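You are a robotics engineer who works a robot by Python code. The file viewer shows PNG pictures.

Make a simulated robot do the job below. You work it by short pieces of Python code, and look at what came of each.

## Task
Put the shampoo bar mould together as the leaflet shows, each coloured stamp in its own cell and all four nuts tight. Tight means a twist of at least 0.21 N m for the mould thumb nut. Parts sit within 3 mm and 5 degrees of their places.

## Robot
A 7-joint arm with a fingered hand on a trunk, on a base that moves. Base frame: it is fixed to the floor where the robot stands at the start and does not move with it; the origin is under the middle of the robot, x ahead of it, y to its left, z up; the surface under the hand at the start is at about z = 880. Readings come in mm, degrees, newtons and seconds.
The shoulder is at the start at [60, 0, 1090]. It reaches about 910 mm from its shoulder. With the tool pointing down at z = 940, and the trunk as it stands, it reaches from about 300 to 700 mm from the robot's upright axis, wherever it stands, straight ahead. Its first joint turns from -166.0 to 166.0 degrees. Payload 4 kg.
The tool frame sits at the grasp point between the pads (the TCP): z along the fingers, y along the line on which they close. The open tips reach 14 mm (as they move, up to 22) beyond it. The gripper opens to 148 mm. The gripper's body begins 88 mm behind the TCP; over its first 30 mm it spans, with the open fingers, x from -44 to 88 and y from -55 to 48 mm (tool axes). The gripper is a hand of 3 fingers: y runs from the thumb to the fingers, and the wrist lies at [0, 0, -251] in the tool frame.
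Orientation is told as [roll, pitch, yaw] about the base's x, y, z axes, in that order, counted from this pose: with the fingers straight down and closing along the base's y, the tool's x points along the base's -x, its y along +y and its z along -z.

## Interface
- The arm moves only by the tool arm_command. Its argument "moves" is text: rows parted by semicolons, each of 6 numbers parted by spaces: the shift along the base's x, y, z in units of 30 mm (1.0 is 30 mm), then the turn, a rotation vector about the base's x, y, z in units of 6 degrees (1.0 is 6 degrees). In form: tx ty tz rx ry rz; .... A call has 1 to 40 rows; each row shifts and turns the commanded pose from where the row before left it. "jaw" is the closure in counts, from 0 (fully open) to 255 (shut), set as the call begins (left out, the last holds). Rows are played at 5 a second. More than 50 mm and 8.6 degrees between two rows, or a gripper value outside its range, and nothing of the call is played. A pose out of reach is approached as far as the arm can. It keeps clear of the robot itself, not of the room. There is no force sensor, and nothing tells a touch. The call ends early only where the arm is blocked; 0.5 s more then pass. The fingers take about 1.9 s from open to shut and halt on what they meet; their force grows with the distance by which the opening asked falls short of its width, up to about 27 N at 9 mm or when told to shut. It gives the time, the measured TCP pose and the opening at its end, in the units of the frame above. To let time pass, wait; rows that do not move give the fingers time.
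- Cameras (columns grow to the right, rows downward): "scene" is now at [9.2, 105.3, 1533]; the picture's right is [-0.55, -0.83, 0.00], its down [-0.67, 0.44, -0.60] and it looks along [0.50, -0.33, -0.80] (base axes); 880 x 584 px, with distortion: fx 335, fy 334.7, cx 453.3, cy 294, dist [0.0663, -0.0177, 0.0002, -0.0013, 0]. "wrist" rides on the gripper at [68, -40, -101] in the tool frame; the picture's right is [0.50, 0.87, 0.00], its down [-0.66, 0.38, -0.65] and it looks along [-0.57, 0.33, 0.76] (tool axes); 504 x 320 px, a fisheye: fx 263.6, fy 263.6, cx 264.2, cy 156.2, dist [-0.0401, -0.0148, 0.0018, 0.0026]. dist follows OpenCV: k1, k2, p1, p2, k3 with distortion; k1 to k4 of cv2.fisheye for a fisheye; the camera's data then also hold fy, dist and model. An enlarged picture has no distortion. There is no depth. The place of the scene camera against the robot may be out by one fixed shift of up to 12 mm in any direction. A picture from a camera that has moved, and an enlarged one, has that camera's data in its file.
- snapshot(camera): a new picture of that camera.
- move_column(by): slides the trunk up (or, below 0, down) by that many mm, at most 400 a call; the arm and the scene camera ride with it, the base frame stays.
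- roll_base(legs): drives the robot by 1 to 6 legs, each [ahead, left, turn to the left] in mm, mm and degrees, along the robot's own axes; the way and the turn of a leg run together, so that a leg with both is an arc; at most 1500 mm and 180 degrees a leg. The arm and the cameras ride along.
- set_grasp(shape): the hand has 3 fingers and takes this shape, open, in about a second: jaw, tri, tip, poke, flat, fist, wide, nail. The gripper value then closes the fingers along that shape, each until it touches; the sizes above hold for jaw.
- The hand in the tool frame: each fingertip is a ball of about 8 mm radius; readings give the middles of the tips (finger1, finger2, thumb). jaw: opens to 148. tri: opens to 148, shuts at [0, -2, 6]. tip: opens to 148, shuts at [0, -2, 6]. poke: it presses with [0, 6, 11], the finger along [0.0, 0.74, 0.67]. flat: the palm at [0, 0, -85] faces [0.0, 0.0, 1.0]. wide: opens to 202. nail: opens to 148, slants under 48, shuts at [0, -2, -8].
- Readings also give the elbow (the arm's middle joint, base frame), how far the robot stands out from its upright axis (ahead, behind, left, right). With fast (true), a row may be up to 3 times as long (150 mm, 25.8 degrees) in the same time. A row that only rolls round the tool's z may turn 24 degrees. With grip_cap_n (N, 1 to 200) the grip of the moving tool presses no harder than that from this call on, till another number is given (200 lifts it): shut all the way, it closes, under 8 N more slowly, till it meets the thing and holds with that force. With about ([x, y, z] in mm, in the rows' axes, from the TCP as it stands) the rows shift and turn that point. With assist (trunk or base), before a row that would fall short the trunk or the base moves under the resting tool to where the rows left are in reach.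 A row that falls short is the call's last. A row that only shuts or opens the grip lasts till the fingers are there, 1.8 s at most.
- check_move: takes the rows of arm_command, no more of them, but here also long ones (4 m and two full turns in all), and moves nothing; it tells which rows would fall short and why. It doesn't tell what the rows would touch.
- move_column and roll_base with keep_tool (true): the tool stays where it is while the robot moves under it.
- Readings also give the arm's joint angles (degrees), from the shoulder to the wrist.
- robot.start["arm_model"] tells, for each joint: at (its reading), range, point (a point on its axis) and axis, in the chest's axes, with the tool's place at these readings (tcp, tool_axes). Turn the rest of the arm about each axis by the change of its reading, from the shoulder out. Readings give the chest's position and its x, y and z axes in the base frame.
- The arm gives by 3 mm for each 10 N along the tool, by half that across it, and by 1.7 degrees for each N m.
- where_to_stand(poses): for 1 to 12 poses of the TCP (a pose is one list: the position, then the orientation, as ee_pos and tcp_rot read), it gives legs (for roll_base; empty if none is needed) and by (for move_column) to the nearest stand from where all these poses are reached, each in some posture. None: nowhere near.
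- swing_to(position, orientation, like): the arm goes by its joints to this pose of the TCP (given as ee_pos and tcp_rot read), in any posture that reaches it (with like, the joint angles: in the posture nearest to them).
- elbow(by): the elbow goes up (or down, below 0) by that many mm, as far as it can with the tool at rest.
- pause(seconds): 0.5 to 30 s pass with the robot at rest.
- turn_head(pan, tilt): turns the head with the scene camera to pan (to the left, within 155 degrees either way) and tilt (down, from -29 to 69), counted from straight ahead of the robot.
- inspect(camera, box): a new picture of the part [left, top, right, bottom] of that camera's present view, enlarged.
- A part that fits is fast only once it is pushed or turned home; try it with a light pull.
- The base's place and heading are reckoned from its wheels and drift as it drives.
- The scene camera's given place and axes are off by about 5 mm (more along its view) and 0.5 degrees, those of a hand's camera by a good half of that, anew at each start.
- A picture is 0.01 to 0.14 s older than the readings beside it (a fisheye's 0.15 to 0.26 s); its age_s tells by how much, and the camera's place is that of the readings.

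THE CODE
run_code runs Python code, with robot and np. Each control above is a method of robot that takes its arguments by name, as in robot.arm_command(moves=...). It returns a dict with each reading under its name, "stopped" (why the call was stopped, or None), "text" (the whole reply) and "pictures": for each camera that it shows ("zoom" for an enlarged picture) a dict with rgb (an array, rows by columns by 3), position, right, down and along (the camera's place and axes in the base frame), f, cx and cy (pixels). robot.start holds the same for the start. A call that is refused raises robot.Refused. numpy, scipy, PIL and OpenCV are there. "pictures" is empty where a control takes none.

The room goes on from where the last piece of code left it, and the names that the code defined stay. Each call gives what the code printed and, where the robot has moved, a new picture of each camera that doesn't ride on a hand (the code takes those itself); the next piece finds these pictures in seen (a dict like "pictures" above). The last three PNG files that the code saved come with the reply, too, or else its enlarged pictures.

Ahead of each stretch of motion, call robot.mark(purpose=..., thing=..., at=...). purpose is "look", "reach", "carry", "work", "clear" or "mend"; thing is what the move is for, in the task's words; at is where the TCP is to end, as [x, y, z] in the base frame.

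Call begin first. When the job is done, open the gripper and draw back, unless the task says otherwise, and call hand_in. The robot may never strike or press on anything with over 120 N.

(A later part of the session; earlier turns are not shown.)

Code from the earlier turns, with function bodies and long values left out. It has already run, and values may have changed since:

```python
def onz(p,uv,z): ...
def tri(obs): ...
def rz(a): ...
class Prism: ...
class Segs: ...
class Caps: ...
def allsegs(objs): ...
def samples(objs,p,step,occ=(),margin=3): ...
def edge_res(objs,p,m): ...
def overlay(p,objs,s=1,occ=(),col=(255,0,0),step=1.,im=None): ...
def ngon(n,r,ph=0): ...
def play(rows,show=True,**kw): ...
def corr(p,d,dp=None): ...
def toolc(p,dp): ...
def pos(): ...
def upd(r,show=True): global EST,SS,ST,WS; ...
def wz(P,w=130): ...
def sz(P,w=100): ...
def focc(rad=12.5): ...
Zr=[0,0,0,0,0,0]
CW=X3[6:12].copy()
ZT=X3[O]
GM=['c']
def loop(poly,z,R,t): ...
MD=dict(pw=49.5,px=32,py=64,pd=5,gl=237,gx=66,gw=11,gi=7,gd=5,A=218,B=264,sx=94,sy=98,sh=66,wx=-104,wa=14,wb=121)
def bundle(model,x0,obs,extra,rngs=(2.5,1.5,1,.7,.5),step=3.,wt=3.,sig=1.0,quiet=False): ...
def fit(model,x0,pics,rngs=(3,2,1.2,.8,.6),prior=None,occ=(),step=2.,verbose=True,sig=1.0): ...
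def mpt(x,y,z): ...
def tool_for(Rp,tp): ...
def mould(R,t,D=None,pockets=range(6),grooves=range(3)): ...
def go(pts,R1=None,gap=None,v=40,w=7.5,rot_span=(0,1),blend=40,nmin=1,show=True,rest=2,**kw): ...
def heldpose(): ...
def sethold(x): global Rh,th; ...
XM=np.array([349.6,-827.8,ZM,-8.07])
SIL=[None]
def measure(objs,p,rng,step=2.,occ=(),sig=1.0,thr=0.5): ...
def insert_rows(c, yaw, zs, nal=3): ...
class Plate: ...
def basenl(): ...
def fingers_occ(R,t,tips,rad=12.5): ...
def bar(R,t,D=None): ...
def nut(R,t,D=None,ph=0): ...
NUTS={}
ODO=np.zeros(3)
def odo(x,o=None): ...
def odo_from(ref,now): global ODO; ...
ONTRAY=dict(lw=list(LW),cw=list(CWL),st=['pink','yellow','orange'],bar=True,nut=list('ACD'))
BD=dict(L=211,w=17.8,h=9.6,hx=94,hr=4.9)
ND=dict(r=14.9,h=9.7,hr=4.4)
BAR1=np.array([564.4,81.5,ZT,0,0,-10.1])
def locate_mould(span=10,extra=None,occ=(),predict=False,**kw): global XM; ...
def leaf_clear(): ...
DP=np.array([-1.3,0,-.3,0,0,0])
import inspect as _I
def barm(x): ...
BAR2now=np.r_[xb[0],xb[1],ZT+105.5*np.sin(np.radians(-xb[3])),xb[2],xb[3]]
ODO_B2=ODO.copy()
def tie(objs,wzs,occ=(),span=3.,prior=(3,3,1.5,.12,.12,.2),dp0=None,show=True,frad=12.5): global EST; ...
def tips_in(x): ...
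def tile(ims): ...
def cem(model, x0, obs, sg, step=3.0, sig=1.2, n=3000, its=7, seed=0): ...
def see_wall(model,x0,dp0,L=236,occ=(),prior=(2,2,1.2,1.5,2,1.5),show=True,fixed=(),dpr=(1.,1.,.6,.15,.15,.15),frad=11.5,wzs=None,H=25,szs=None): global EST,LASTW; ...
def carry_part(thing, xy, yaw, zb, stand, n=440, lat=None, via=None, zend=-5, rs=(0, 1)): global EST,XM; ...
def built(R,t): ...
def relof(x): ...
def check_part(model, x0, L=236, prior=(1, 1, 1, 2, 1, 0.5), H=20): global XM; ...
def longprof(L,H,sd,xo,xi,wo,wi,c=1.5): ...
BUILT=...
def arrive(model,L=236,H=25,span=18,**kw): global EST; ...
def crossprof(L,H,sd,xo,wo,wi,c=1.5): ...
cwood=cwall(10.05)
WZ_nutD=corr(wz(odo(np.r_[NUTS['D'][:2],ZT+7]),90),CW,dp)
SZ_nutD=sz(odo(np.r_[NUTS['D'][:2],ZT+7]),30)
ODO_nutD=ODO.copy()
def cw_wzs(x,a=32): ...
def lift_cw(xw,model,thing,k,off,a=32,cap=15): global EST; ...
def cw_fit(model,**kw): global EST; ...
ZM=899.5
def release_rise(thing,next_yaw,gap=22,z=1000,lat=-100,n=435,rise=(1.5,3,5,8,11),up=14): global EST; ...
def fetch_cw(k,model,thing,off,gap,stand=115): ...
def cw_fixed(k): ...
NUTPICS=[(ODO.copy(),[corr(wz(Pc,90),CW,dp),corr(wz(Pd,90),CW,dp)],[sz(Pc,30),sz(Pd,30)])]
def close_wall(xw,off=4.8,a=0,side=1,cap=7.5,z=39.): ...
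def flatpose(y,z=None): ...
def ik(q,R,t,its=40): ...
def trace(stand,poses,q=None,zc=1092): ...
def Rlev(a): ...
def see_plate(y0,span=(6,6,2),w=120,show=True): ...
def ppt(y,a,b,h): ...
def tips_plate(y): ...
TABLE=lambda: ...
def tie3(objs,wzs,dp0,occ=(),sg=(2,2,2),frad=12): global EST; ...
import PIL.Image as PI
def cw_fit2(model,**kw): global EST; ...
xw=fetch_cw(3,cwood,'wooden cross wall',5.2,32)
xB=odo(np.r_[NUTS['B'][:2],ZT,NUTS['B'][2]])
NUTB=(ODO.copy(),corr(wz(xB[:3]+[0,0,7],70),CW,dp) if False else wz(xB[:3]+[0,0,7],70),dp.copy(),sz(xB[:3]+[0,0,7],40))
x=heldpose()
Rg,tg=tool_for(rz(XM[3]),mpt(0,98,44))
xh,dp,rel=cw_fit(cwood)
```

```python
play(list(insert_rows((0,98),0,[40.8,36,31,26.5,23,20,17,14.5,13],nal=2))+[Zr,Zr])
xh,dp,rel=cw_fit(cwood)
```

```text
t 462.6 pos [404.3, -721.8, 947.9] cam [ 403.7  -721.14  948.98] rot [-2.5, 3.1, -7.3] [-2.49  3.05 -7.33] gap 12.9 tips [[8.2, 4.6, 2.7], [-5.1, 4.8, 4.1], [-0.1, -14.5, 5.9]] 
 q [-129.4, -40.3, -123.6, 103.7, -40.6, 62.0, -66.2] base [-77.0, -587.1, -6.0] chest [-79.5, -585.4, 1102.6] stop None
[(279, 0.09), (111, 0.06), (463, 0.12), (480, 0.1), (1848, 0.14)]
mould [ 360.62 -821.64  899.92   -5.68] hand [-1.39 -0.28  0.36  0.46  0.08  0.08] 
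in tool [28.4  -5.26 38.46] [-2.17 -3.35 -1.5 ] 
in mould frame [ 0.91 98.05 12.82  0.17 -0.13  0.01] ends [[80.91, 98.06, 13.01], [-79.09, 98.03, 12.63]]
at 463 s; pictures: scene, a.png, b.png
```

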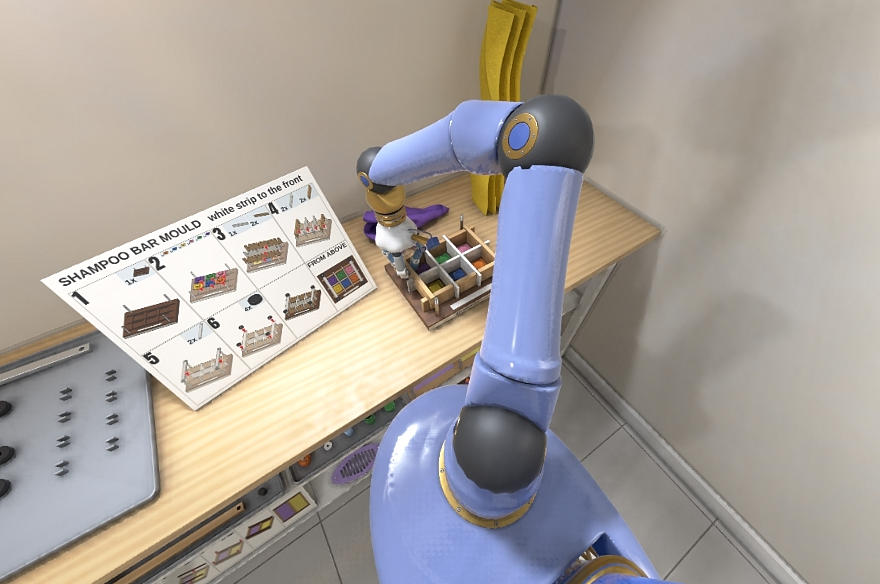

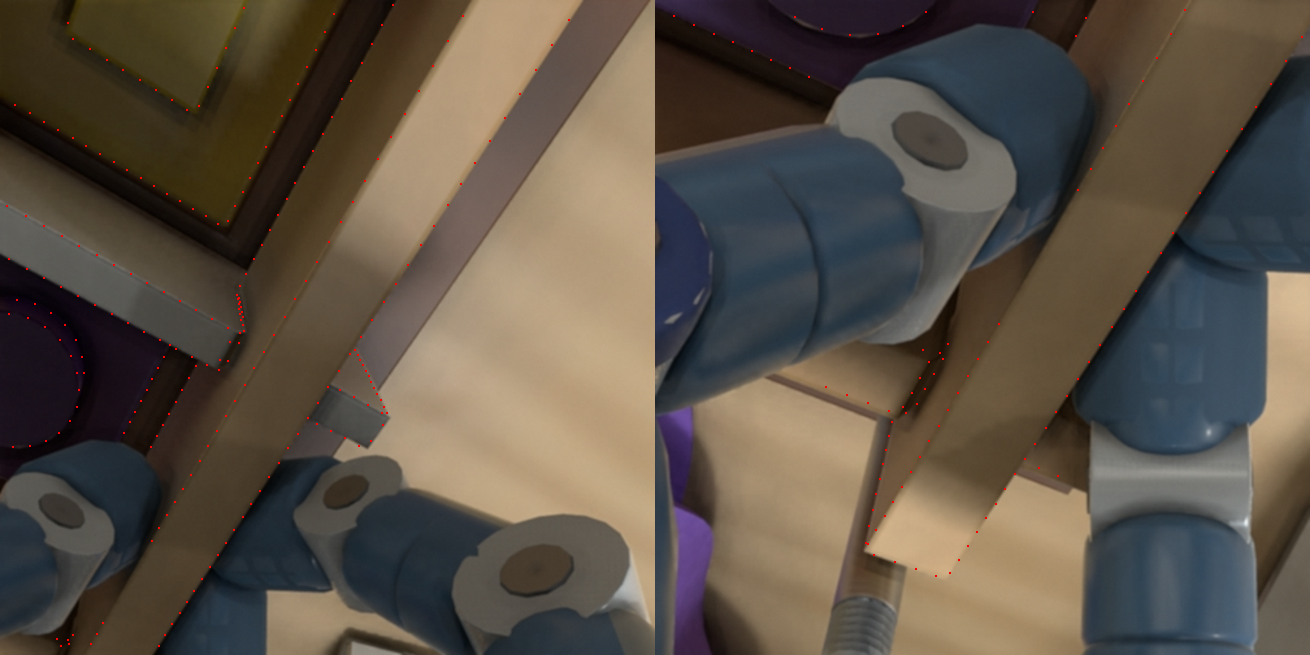

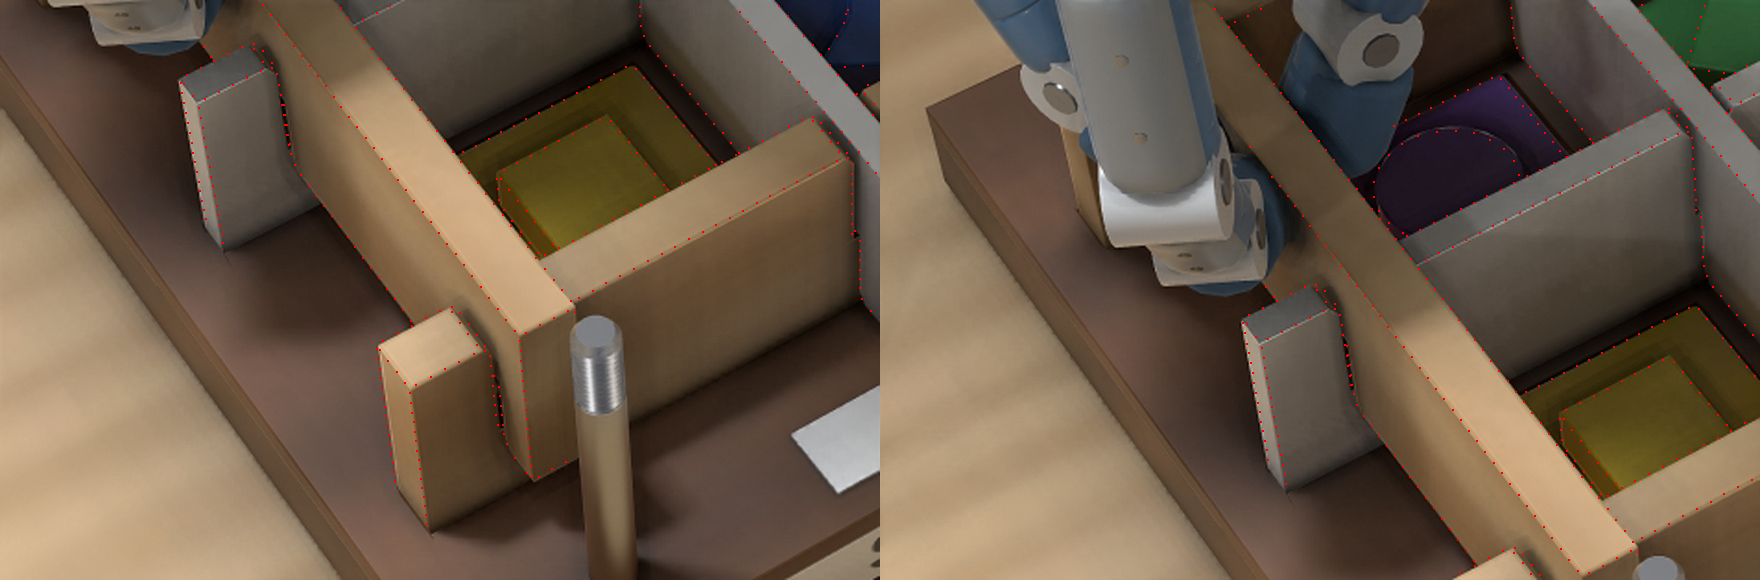

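```python
play(list(insert_rows((0.4,98),0,[10.5,7,4.3,2.6],nal=2))+[Zr]);print(relof(heldpose()),BAR1,BAR2now,ODO_B2)
release_rise('wooden cross wall',BAR1[5]+ODO[2],gap=22,lat=-70,up=30)
XM[2]=ZM;locate_mould(span=1.5,occ=[Plate()],pockets=[],grooves=[],extra=built)
x=check_part(cwood,[0,98,.7,0,0,0],L=160,prior=(1,1,1,1.5,1,.5))
```

```text
t 463.8 pos [403.0, -722.1, 937.8] cam [ 403.   -721.84  939.65] rot [-3.0, 3.4, -7.3] [-2.96  3.37 -7.37] gap 12.9 tips [[8.2, 4.6, 2.7], [-5.1, 4.8, 4.1], [-0.1, -14.5, 5.9]] 
 q [-130.9, -40.8, -125.4, 104.1, -41.3, 60.8, -65.6] base [-77.0, -587.1, -6.0] chest [-79.5, -585.3, 1103.0] stop None
[ 1.49 97.16  3.33 -0.74  0.07 -0.08] [564.71  80.73 882.36   0.     0.   -10.15] [711.17 -11.17 888.35  81.01  -3.25] [-2.81  5.84  1.14]
t 466.3 pos [349.1, -699.5, 998.6] cam [ 347.12 -698.38  999.61] rot [-0.1, 0.0, -7.2] [-0.1   0.02 -7.31] gap 22.3 tips [[16.4, 8.8, 5.8], [-15.9, 9.5, 5.6], [0.1, -19.1, 6.5]] 
 q [-113.4, -26.2, -111.5, 116.3, -29.3, 57.3, -72.1] base [-76.9, -587.1, -6.0] chest [-79.5, -585.4, 1102.6] stop None
mould [ 360.94 -822.02  899.4    -5.75] drift [-19.   -14.08   2.42] robot at [  -1.61 -574.51]
[(136, 0.11), (410, 0.08), (1603, 0.12)]
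rel [ 0.77 98.41  0.7   0.12  0.12 -0.31] sd [0.56 0.23 0.76 0.11 0.24 0.08] mould [ 361.06 -822.05  899.32   -5.72]
at 466 s; pictures: scene, c.png, b.png
```

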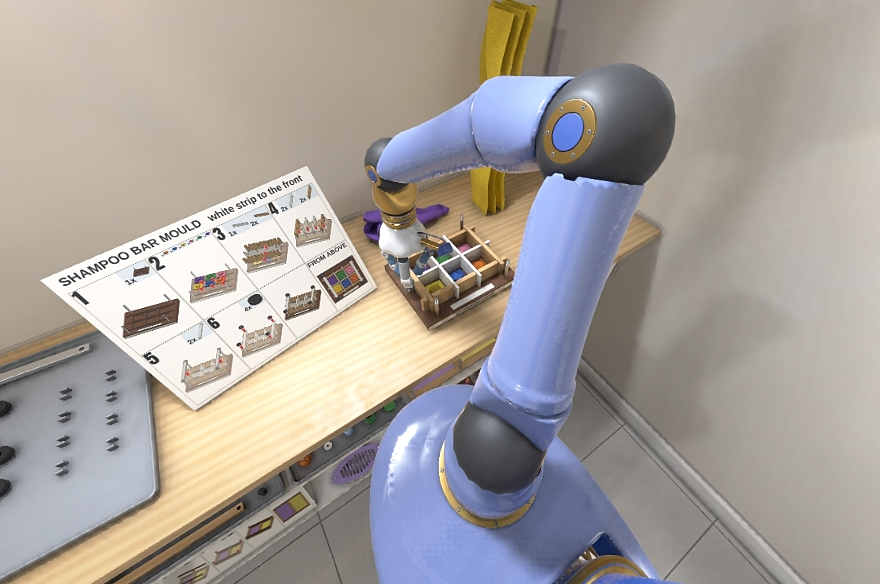

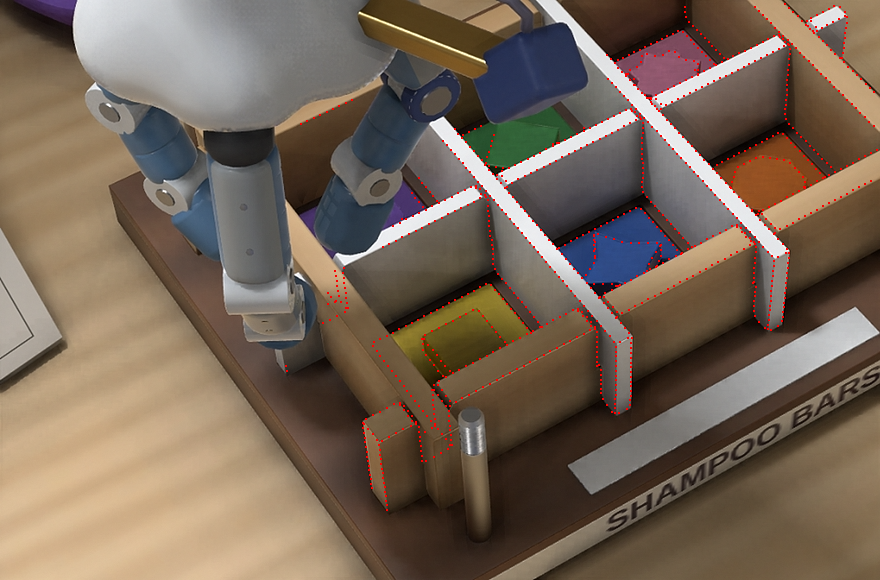

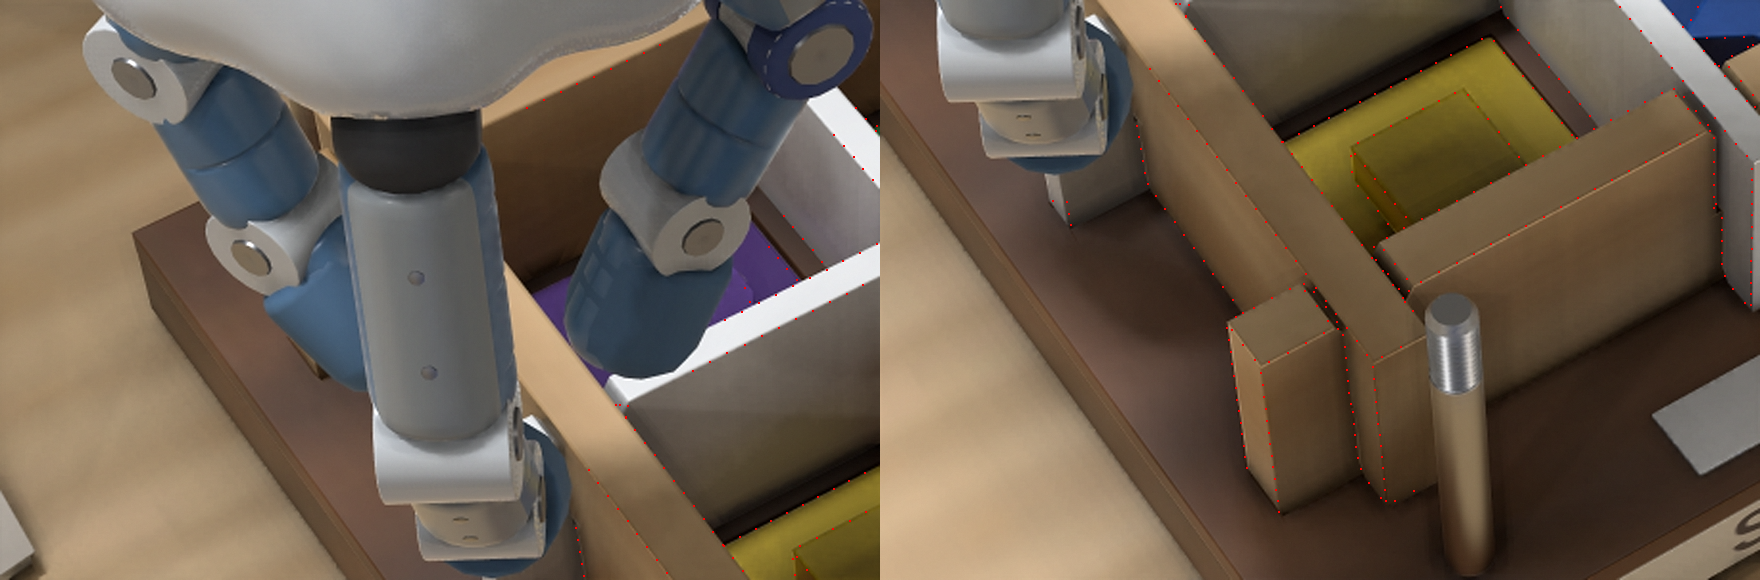

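```python
BUILT.append((cwood,np.array([.5,98.2,.7,0,0,0])))
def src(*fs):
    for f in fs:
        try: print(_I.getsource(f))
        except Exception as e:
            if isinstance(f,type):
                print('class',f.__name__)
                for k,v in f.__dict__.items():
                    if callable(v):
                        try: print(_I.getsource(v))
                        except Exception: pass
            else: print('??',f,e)
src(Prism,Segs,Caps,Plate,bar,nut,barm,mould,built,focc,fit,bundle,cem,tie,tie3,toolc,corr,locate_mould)
print(BD)
```

```text
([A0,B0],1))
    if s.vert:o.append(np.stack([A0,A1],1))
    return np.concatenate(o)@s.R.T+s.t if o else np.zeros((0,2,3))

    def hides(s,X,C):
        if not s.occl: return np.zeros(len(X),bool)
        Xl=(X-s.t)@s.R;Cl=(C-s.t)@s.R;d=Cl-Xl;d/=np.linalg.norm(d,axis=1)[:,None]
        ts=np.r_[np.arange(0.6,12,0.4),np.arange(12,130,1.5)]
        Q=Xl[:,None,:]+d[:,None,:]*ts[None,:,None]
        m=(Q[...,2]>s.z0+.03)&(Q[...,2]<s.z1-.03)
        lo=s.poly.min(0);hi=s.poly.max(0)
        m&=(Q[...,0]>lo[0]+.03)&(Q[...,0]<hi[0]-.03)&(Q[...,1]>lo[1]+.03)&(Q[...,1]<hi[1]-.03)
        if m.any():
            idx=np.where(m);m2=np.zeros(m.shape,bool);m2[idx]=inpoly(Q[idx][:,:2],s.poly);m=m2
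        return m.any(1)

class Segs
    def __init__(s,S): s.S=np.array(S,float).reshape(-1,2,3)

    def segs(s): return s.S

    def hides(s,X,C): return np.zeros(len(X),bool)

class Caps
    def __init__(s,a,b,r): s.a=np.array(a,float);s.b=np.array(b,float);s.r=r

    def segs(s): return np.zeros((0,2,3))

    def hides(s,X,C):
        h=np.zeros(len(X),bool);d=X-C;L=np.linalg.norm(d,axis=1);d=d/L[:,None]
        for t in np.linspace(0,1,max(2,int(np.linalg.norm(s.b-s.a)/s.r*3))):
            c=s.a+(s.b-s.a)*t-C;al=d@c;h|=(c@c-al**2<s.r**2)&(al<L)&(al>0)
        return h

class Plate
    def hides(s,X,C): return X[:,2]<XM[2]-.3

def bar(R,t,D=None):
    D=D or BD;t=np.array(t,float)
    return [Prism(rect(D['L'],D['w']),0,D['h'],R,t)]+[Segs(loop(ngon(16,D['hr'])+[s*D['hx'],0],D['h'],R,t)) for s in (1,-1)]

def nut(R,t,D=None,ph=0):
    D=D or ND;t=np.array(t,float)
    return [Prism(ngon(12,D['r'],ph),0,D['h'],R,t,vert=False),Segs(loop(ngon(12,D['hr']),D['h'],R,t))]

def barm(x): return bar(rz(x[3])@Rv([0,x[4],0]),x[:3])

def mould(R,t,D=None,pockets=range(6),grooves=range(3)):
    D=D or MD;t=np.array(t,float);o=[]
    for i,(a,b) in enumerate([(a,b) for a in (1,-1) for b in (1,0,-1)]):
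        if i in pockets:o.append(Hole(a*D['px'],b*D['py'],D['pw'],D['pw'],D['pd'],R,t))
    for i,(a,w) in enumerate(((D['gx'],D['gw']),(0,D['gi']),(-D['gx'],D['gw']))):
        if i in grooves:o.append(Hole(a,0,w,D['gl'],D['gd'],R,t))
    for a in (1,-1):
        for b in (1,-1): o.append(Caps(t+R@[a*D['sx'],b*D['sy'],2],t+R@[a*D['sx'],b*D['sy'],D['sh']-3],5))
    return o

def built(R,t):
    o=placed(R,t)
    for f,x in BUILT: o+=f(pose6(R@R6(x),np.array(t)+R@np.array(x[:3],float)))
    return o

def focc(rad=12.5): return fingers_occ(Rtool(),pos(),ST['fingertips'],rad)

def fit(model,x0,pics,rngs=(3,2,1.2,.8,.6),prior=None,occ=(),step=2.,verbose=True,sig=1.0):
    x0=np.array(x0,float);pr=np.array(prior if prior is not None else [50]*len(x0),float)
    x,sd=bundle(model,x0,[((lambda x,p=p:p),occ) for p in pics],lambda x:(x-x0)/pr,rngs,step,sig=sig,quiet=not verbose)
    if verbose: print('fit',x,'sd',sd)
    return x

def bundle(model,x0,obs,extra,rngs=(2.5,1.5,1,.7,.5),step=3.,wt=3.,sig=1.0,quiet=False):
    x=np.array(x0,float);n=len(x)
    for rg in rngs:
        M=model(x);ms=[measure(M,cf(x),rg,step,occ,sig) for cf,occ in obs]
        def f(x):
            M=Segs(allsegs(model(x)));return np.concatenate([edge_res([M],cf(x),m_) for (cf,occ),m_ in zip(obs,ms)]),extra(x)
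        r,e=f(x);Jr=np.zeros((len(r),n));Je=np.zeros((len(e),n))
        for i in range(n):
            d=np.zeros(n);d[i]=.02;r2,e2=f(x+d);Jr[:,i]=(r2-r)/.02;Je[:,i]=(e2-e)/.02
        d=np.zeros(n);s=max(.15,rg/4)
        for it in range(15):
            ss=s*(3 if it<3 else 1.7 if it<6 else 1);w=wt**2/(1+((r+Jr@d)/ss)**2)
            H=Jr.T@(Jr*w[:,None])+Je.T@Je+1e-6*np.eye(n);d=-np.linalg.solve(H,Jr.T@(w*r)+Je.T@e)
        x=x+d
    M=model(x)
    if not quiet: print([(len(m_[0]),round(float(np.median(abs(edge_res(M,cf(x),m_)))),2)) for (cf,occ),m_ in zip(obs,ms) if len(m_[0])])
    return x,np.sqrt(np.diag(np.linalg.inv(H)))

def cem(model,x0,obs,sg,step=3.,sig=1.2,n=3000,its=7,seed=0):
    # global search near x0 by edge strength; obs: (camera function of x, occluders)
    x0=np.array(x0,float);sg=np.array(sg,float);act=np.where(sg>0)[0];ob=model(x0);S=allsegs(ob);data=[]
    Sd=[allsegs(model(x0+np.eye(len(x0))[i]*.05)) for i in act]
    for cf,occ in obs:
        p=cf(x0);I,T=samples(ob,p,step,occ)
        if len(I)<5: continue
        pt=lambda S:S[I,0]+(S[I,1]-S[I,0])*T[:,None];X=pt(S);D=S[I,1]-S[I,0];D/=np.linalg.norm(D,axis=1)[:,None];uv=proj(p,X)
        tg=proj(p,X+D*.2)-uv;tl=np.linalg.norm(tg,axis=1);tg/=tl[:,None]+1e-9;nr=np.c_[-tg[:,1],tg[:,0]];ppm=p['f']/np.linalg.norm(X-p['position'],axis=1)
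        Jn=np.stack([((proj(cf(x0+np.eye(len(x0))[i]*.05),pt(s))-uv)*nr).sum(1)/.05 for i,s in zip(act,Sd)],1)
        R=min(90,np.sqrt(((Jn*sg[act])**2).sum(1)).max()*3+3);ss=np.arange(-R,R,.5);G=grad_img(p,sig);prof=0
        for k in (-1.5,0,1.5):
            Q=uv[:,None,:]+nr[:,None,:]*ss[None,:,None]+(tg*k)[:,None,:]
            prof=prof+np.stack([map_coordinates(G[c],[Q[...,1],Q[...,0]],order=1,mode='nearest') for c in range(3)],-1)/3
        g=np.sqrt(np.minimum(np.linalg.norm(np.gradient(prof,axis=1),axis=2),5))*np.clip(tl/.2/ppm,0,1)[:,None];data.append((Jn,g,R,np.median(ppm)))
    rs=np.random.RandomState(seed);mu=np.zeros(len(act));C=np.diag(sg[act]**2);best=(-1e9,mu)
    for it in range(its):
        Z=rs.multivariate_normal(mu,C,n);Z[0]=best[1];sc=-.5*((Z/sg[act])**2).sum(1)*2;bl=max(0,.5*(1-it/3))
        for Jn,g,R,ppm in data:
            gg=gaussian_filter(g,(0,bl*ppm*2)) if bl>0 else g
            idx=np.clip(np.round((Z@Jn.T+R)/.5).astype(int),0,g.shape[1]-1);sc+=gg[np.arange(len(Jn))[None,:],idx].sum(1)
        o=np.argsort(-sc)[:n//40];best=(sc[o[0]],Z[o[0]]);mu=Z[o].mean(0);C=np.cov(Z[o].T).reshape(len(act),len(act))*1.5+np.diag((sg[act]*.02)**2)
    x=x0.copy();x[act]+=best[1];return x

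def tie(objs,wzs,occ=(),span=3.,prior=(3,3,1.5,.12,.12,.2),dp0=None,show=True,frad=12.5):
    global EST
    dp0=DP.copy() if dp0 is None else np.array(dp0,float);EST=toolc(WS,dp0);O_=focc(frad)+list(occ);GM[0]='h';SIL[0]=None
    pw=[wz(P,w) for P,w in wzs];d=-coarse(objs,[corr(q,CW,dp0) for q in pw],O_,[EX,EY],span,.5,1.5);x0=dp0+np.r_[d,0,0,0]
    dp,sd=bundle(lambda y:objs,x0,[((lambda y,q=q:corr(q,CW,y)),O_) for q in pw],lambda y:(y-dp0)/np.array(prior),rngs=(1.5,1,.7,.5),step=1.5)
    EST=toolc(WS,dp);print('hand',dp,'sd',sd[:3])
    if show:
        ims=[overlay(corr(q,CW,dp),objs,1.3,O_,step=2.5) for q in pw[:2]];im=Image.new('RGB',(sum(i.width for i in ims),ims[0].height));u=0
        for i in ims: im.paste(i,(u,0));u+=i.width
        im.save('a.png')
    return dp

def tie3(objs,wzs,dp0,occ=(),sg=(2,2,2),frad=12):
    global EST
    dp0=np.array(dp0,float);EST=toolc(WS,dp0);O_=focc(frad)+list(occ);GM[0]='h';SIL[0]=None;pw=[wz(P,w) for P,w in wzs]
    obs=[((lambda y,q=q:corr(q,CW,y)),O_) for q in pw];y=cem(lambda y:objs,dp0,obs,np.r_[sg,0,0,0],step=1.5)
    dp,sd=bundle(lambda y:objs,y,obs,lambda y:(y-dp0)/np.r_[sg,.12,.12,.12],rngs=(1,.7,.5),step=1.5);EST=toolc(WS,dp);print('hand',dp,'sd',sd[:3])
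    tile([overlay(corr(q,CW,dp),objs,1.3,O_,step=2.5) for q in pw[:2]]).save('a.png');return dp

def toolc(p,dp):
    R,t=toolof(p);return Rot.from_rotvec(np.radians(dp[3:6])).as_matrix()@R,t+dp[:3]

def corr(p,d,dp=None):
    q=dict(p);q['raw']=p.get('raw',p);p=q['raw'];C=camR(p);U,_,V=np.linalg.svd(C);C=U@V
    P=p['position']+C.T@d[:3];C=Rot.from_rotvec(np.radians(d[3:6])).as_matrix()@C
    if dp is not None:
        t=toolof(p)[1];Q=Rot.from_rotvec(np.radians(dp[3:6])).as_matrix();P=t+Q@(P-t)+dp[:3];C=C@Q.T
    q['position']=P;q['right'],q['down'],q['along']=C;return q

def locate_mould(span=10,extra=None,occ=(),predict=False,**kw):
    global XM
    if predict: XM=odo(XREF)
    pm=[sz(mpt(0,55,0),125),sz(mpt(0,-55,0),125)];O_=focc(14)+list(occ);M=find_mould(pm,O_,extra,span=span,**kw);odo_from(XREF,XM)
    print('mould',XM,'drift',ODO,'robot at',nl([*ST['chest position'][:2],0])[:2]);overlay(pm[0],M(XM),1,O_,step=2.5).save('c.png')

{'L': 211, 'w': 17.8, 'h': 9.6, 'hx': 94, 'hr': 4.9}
at 466 s; pictures: none, as the robot has not moved
```

```python
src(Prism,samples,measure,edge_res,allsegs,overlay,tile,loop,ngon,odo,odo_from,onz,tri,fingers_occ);print(MD,ND,SIL,GM)
ims=[PI.fromarray(sz(mpt(a,b,55),40)['rgb']).resize((660,435)) for a,b in ((-94,98),(94,-98),(-94,-98))];tile(ims).save('b.png')
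ims=[PI.fromarray(wz(mpt(a,b,55),70)['rgb']) for a,b in ((-94,98),(94,98),(-94,-98),(94,-98))];tile([i.resize((490,490)) for i in ims]).save('a.png')
```

```text
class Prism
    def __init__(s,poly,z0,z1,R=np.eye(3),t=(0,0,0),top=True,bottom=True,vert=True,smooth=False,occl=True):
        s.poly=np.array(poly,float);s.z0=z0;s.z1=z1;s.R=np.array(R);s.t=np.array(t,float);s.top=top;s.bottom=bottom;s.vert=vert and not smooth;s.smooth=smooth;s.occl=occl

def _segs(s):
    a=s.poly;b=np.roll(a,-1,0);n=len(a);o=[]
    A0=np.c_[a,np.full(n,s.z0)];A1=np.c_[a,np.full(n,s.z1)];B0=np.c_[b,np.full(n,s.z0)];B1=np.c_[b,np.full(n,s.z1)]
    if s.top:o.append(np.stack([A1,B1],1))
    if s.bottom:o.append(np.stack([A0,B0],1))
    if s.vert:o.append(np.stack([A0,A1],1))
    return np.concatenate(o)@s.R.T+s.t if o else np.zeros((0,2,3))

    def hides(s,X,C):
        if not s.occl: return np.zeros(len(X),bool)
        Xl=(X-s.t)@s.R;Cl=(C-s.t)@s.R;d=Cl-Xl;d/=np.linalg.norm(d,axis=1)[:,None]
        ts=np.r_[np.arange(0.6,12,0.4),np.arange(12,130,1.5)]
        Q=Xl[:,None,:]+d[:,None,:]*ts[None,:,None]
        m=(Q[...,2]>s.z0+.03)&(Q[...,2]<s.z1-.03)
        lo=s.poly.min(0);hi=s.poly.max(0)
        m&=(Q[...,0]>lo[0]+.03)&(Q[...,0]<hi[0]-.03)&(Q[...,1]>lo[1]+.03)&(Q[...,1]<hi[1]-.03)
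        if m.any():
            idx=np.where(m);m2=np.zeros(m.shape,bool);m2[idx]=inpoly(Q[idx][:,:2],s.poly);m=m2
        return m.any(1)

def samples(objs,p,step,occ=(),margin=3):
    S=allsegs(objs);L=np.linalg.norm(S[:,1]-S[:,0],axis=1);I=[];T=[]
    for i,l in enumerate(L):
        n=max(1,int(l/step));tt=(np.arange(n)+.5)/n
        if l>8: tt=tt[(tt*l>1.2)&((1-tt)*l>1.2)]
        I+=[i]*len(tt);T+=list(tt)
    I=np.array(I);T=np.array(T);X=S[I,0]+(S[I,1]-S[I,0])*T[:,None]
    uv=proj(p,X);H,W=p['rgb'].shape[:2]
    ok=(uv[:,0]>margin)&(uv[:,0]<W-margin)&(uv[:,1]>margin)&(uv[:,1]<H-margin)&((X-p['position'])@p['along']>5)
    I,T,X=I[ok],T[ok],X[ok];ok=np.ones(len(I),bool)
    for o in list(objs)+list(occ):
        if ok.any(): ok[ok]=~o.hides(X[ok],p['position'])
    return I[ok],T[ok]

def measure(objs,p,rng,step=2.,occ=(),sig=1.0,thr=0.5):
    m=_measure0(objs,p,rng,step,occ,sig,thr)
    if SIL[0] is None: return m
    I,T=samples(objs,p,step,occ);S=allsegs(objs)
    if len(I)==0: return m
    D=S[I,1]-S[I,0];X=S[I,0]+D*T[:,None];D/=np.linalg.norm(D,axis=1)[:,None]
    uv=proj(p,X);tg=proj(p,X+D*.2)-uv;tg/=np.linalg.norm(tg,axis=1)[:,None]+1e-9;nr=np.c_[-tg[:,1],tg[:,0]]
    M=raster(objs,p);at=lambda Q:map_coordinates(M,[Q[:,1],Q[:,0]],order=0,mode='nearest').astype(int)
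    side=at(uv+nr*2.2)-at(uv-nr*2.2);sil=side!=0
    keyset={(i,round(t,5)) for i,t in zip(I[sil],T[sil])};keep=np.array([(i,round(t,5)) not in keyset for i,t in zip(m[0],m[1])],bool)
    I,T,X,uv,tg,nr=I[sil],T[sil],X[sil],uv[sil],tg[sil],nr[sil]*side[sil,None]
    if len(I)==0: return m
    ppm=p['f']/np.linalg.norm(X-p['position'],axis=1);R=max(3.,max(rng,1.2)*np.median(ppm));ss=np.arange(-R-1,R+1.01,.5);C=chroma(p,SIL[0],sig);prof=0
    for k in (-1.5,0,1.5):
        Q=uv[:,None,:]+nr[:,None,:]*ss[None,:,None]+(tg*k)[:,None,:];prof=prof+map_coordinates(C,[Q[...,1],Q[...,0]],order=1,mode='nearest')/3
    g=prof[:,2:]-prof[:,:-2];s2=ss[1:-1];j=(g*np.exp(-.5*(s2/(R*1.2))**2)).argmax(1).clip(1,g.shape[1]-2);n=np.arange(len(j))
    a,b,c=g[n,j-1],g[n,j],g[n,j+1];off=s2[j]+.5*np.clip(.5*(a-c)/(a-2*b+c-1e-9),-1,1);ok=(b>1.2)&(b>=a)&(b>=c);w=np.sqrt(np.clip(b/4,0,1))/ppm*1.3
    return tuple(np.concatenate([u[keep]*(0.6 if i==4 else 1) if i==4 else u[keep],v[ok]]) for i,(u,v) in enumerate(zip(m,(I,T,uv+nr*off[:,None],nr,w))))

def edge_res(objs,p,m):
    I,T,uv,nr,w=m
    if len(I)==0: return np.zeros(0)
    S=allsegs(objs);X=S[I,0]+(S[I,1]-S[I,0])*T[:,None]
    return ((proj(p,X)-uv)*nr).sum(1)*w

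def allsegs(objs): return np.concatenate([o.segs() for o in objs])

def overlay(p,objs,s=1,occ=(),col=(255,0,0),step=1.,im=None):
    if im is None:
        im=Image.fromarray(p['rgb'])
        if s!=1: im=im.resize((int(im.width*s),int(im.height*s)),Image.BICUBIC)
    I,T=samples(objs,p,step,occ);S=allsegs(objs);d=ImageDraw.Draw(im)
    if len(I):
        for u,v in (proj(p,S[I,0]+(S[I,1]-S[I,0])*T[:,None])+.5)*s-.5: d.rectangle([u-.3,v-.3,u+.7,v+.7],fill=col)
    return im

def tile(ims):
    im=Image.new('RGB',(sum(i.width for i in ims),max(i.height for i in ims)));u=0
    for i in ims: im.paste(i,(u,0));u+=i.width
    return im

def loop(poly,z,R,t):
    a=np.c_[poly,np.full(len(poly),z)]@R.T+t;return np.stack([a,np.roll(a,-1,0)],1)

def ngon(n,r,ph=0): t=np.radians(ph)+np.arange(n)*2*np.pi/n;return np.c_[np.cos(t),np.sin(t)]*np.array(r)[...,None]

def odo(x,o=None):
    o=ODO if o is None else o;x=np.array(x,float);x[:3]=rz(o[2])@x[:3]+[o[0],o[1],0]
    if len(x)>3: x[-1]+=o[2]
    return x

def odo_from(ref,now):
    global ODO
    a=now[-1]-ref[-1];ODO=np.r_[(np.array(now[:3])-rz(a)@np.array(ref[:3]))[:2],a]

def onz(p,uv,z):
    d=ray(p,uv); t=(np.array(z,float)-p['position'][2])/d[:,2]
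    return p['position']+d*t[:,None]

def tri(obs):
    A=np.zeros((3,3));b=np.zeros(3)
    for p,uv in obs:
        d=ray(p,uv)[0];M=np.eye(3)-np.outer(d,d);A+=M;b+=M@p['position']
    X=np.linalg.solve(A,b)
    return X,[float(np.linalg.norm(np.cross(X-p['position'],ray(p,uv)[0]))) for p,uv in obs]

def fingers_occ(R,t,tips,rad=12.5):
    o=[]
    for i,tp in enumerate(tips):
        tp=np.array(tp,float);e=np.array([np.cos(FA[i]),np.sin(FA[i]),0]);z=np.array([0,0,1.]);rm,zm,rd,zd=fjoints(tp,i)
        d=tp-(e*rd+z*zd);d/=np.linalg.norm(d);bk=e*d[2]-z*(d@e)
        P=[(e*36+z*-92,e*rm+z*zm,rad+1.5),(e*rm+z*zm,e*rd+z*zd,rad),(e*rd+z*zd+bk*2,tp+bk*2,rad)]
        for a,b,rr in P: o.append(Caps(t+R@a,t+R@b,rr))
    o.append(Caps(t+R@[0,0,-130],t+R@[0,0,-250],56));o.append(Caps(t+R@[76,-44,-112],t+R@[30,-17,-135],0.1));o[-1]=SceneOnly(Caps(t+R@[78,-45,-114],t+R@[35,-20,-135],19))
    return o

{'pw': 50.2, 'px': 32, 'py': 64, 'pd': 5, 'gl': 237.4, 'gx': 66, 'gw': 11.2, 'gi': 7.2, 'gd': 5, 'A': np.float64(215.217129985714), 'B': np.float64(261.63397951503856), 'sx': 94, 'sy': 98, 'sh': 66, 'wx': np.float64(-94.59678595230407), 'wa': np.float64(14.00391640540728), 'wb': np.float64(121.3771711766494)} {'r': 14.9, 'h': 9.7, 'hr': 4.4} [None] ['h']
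at 466 s; pictures: b.png, a.png
```

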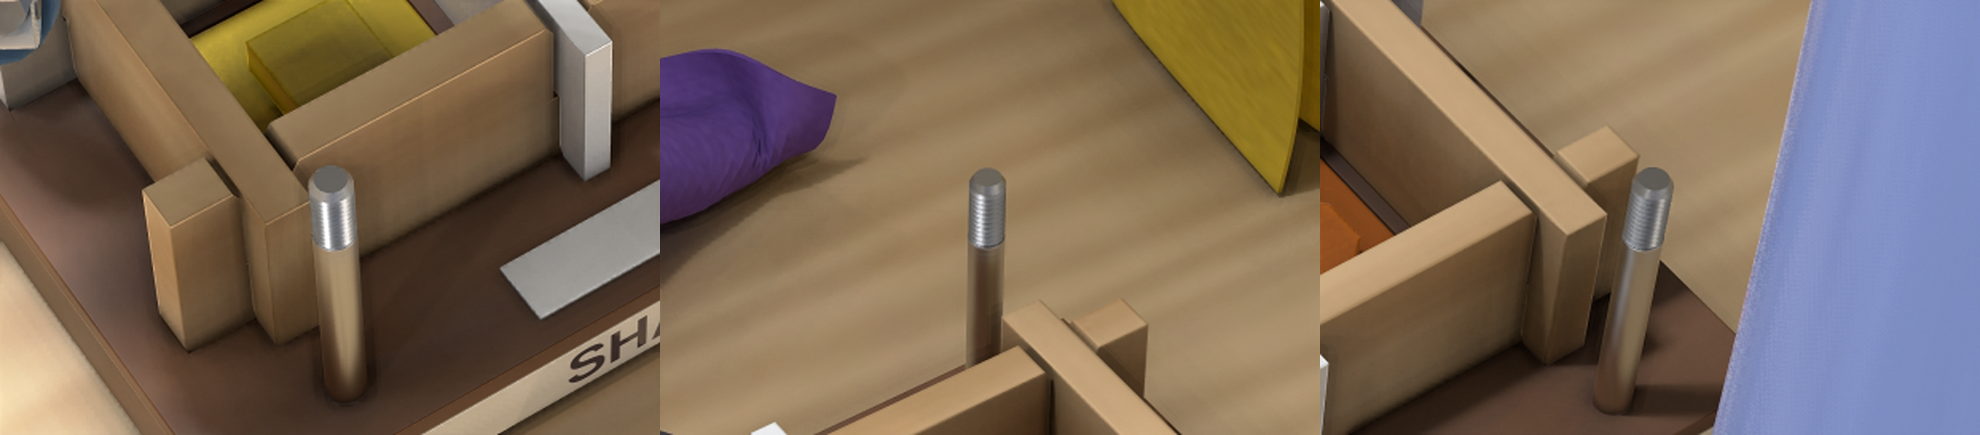

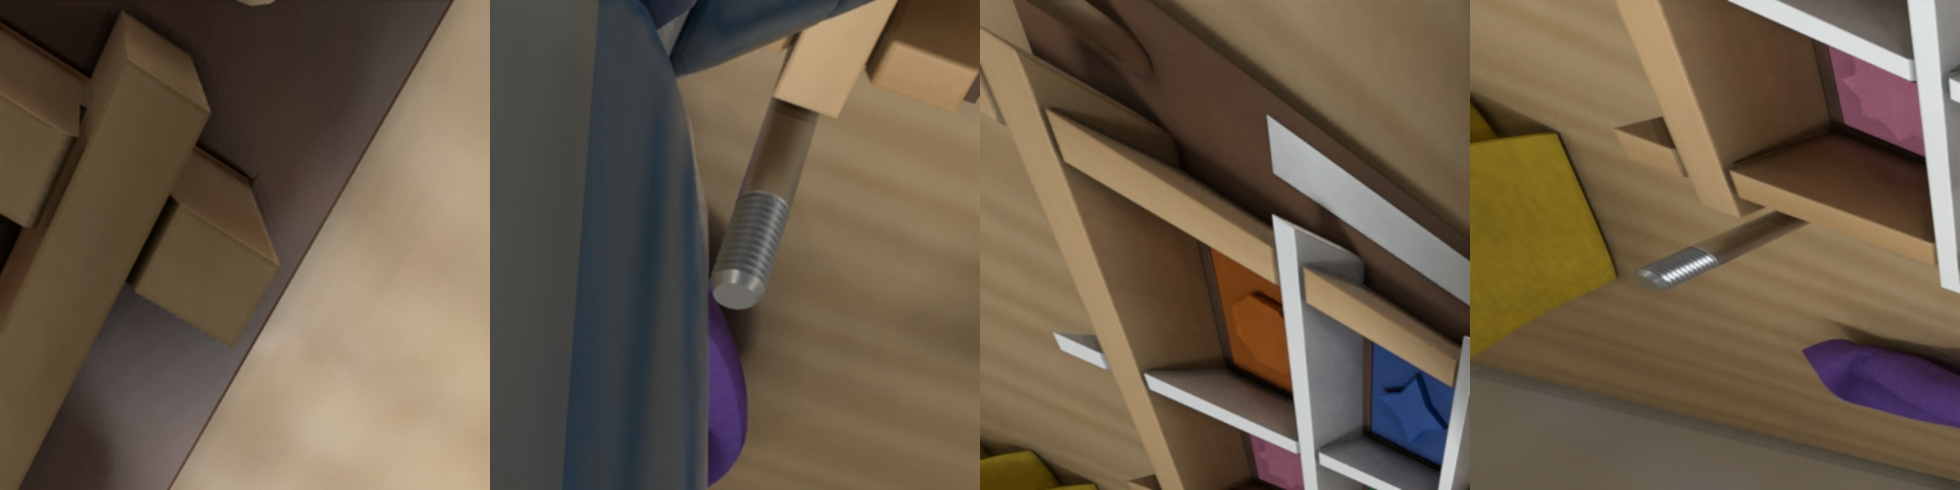

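```python
class Cyl:
    # upright cylinder: outline lines for the cameras in use
    def __init__(s,r,z0,z1,R,t,cams=None,occl=True): s.r=r;s.z0=z0;s.z1=z1;s.R=np.array(R);s.t=np.array(t,float);s.cams=cams;s.occl=occl
    def segs(s):
        o=[]
        for C in (s.cams or [SS['position'],WS['position']]):
            c=(C-s.t)@s.R;a=np.arctan2(c[1],c[0]);d=np.arccos(min(1,s.r/np.hypot(c[0],c[1])))
            for b in (a+d,a-d): e=s.r*np.array([np.cos(b),np.sin(b)]);o.append([[*e,s.z0],[*e,s.z1]])
        return np.array(o)@s.R.T+s.t
    def hides(s,X,C):
        Xl=(X-s.t)@s.R;c=(C-s.t)@s.R;d=c-Xl;rr=np.hypot(Xl[:,0],Xl[:,1]);dh=np.hypot(d[:,0],d[:,1]);cs=(Xl[:,0]*d[:,0]+Xl[:,1]*d[:,1])/(rr*dh+1e-9)
        on=(abs(rr-s.r)<.02)&(Xl[:,2]>s.z0+.02)&(Xl[:,2]<s.z1-.02);h=on&(abs(cs)>.08)
        if s.occl:
            r=s.r-.06;b=-cs*rr;q=b*b-rr*rr+r*r;ok=(q>0)&~on;sq=np.sqrt(np.abs(q));t0=np.maximum(b-sq,0);t1=b+sq;k=d[:,2]/dh;za=Xl[:,2]+k*t0;zb=Xl[:,2]+k*t1
            h|=ok&(t1>0)&(np.maximum(za,zb)>s.z0+.03)&(np.minimum(za,zb)<s.z1-.03)
        return h
SD=dict(r=4.,H=67.,rt=3.,ch=2.,zt=50.)
def stud(R,t,D=None,z0=2.,ring=True):
    D=D or SD;t=np.array(t,float)
    return [Cyl(D['r'],z0,D['H']-D['ch'],R,t),Segs(loop(ngon(12,D['rt']),D['H'],R,t))]+([Segs(loop(ngon(12,D['r']+.03),D['zt'],R,t))] if ring else [])
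SXY=[(-94,98),(94,98),(-94,-98),(94,-98)]
ps=[sz(mpt(a,b,45),45) for a,b in ((-94,98),(94,-98),(-94,-98))];GM[0]='h';SIL[0]=None
def SM(y):
    D=dict(r=y[0],H=y[1],rt=y[2],ch=y[3],zt=y[4]);R=rz(XM[3]);return [o for a,b in ((-1,1),(1,-1),(-1,-1)) for o in stud(R,mpt(a*y[5]+y[7],b*y[6]+y[8],0),D)]
O_=focc(13)+built(rz(XM[3]),XM[:3]);y0=np.array([4,66,3,2,50,94,98,0,0.])
y=cem(SM,y0,[((lambda y,q=q:q),O_) for q in ps],[.1,2,.2,.1,2,.6,.6,.6,.6],step=1.)
y=fit(SM,y,ps,(1,.7,.5,.4),[.3,3,.5,.1,3,1,1,.5,.5],O_,1.)
tile([overlay(q,SM(y),.75,O_,step=1.2) for q in ps]).save('b.png')
```

```text
[(129, 0.04), (100, 0.05), (131, 0.05)]
fit [ 3.97 66.46  3.05  2.01 49.88 94.09 98.03 -0.   -0.26] sd [0.02 0.53 0.08 0.1  3.   0.09 0.09 0.41 0.27]
at 466 s; pictures: b.png
```

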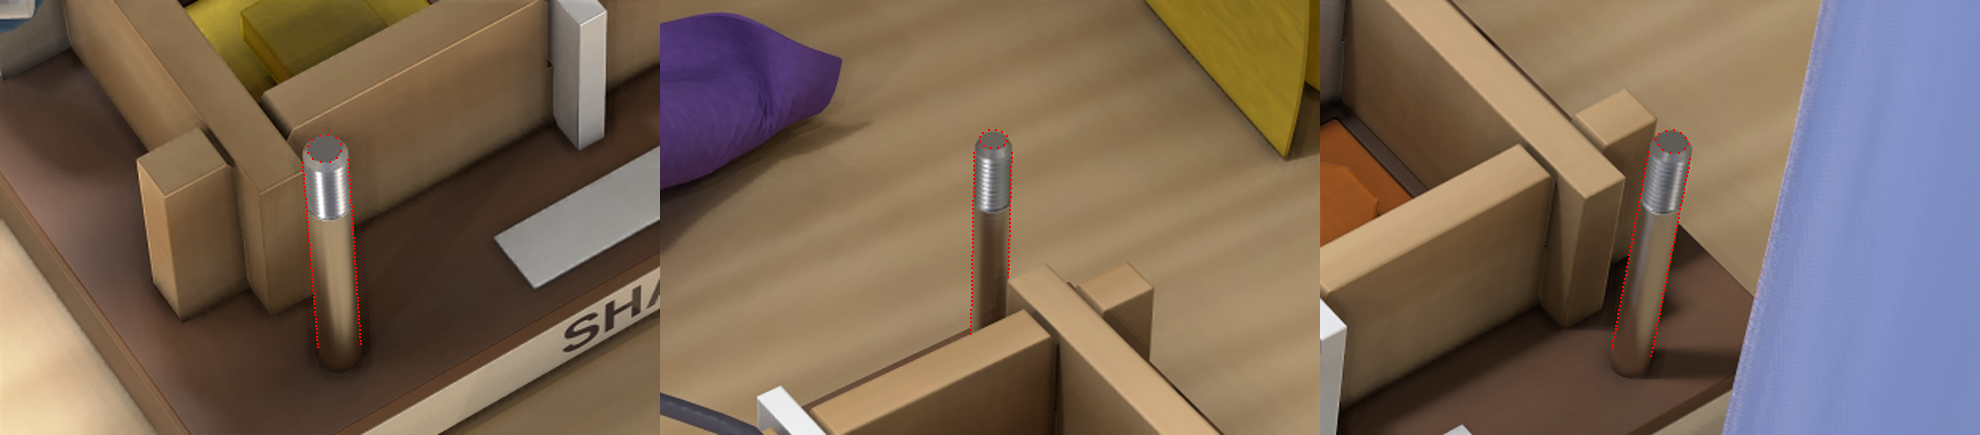

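```python
SD=dict(r=4.,H=66.5,rt=3.,ch=2.,zt=50.)
print(len(NUTPICS),[ (type(a),len(a)) for a in NUTPICS[0]])
ims=[]
for o,w_,s_ in NUTPICS: ims+=[PI.fromarray(q['rgb']).resize((390,390)) for q in w_]
ims=ims[:4]+[PI.fromarray(NUTB[1]['rgb']).resize((390,390))];tile(ims).save('a.png')
ims=[PI.fromarray(q['rgb']).resize((660,435)) for q in (NUTPICS[0][2][0],NUTPICS[0][2][1],NUTB[3])];tile(ims).save('b.png')
PI.fromarray(WZ_nutD['rgb']).resize((800,800)).save('c.png')
```

```text
1 [(<class 'numpy.ndarray'>, 3), (<class 'list'>, 2), (<class 'list'>, 2)]
at 466 s; pictures: a.png, b.png, c.png
```

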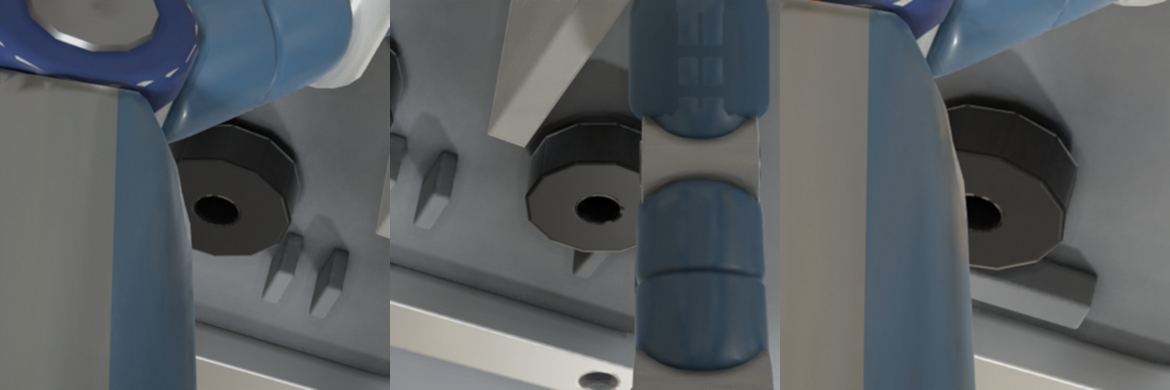

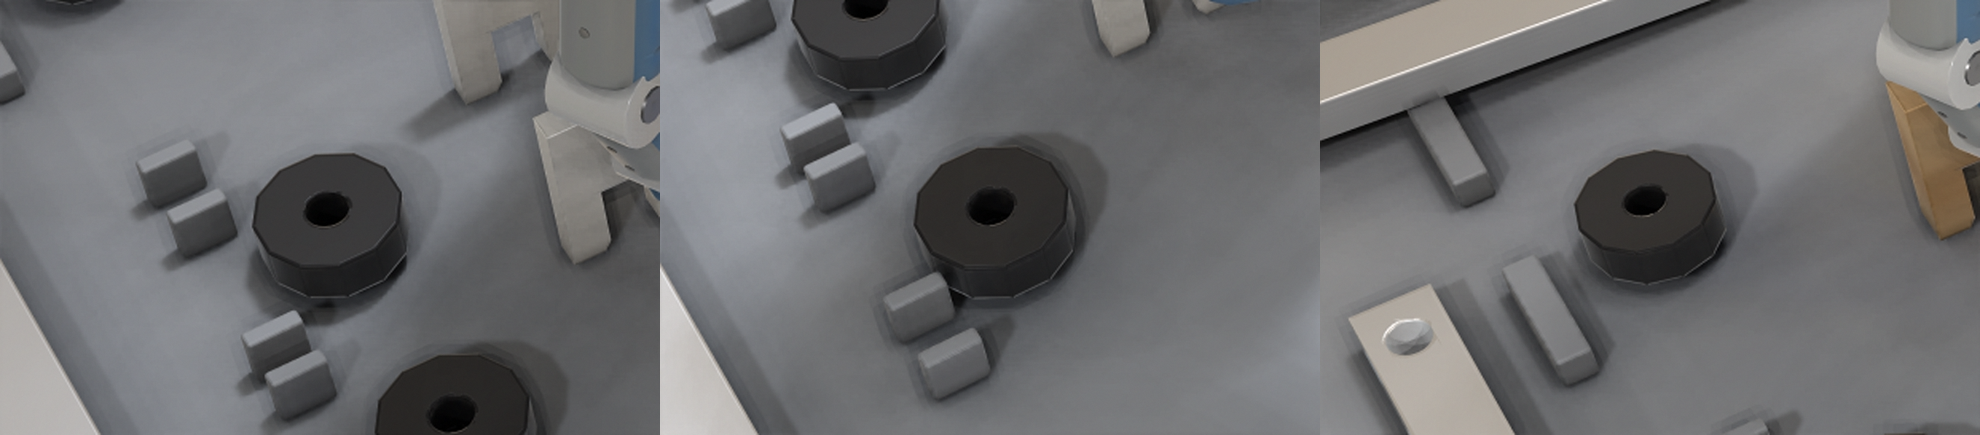

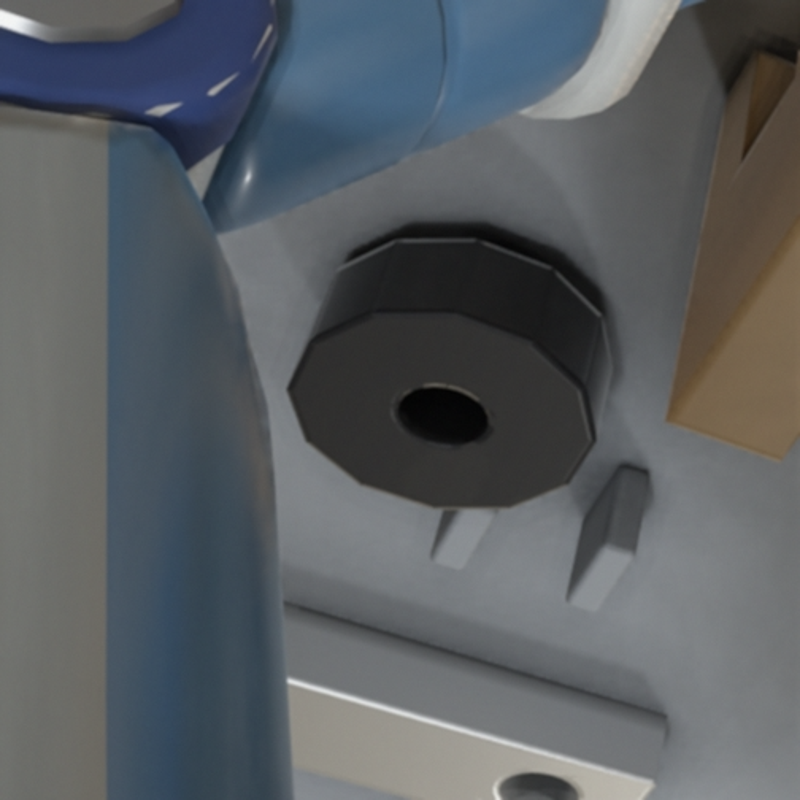

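```python
def nut2(y,r=14.9,h=10.,hr=4.4): 
    R=rz(y[3]);t=np.array(y[:3],float);return [Prism(ngon(12,r),0,h,R,t,vert=False),Segs(loop(ngon(12,hr),h,R,t))]
def fitnut(o,key,qw,dpw,qs,occw):
    x=odo(np.r_[NUTS[key][:2],ZT,NUTS[key][2]],o);M=lambda y:nut2(y[:4],y[4],y[5],y[6]);y0=np.r_[x,14.9,9.7,4.4]
    y=fit(M,y0,[qs],(1.5,1,.6),[2,2,.01,15,.5,2,.5],(),1.,False)
    v=(qs['position']-y[:3]);v/=v[2];qw=corr(qw,CW,dpw)
    M1=lambda z:M(np.r_[y[:3]+v*z[0]+[z[1],z[2],0],y[3:]]);z=cem(M1,[2,0,0],[((lambda z:qw),occw)],[3,.4,.4],step=1.);y[:3]+=v*z[0]
    y=fit(M,y,[qs,qw],(1.,.7,.5),[2,2,3,15,.5,2,.5],occw,1.);print('disc bottom above floor',y[2]-ZT)
    return y,[overlay(qw,M(y),1,occw,step=1.5).resize((580,580)),overlay(qs,M(y),1,(),step=1.5)]
y,ims=fitnut(NUTB[0],'B',NUTB[1],NUTB[2],NUTB[3],());tile(ims).save('a.png')
y,ims=fitnut(ODO_nutD,'D',WZ_nutD,DP,SZ_nutD,());tile(ims).save('b.png');print(DP,NUTS)
```

```text
[(135, 0.07), (100, 0.08)]
fit [633.5   24.7  883.37  -7.38  15.13  12.01   3.9 ] sd [0.06 0.05 0.1  0.88 0.04 0.11 0.09]
disc bottom above floor 1.0077559084608083
[(146, 0.06), (126, 0.13)]
fit [483.09  35.86 884.26   6.7   15.04   9.31   4.45] sd [0.05 0.04 0.11 0.84 0.04 0.13 0.08]
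disc bottom above floor 1.8977360025693315
[-1.3  0.  -0.3  0.   0.   0. ] {'A': array([686.88, 187.85,   5.63,  14.86,   9.86,   4.35]), 'B': array([653.24,   8.32,  -6.92,  14.81,  13.42,   4.34]), 'C': array([555.33,  12.92,   4.07,  14.93,   9.54,   4.39]), 'D': array([496.79,  24.29,   4.59,  14.94,   9.71,   4.46])}
at 466 s; pictures: a.png, b.png
```

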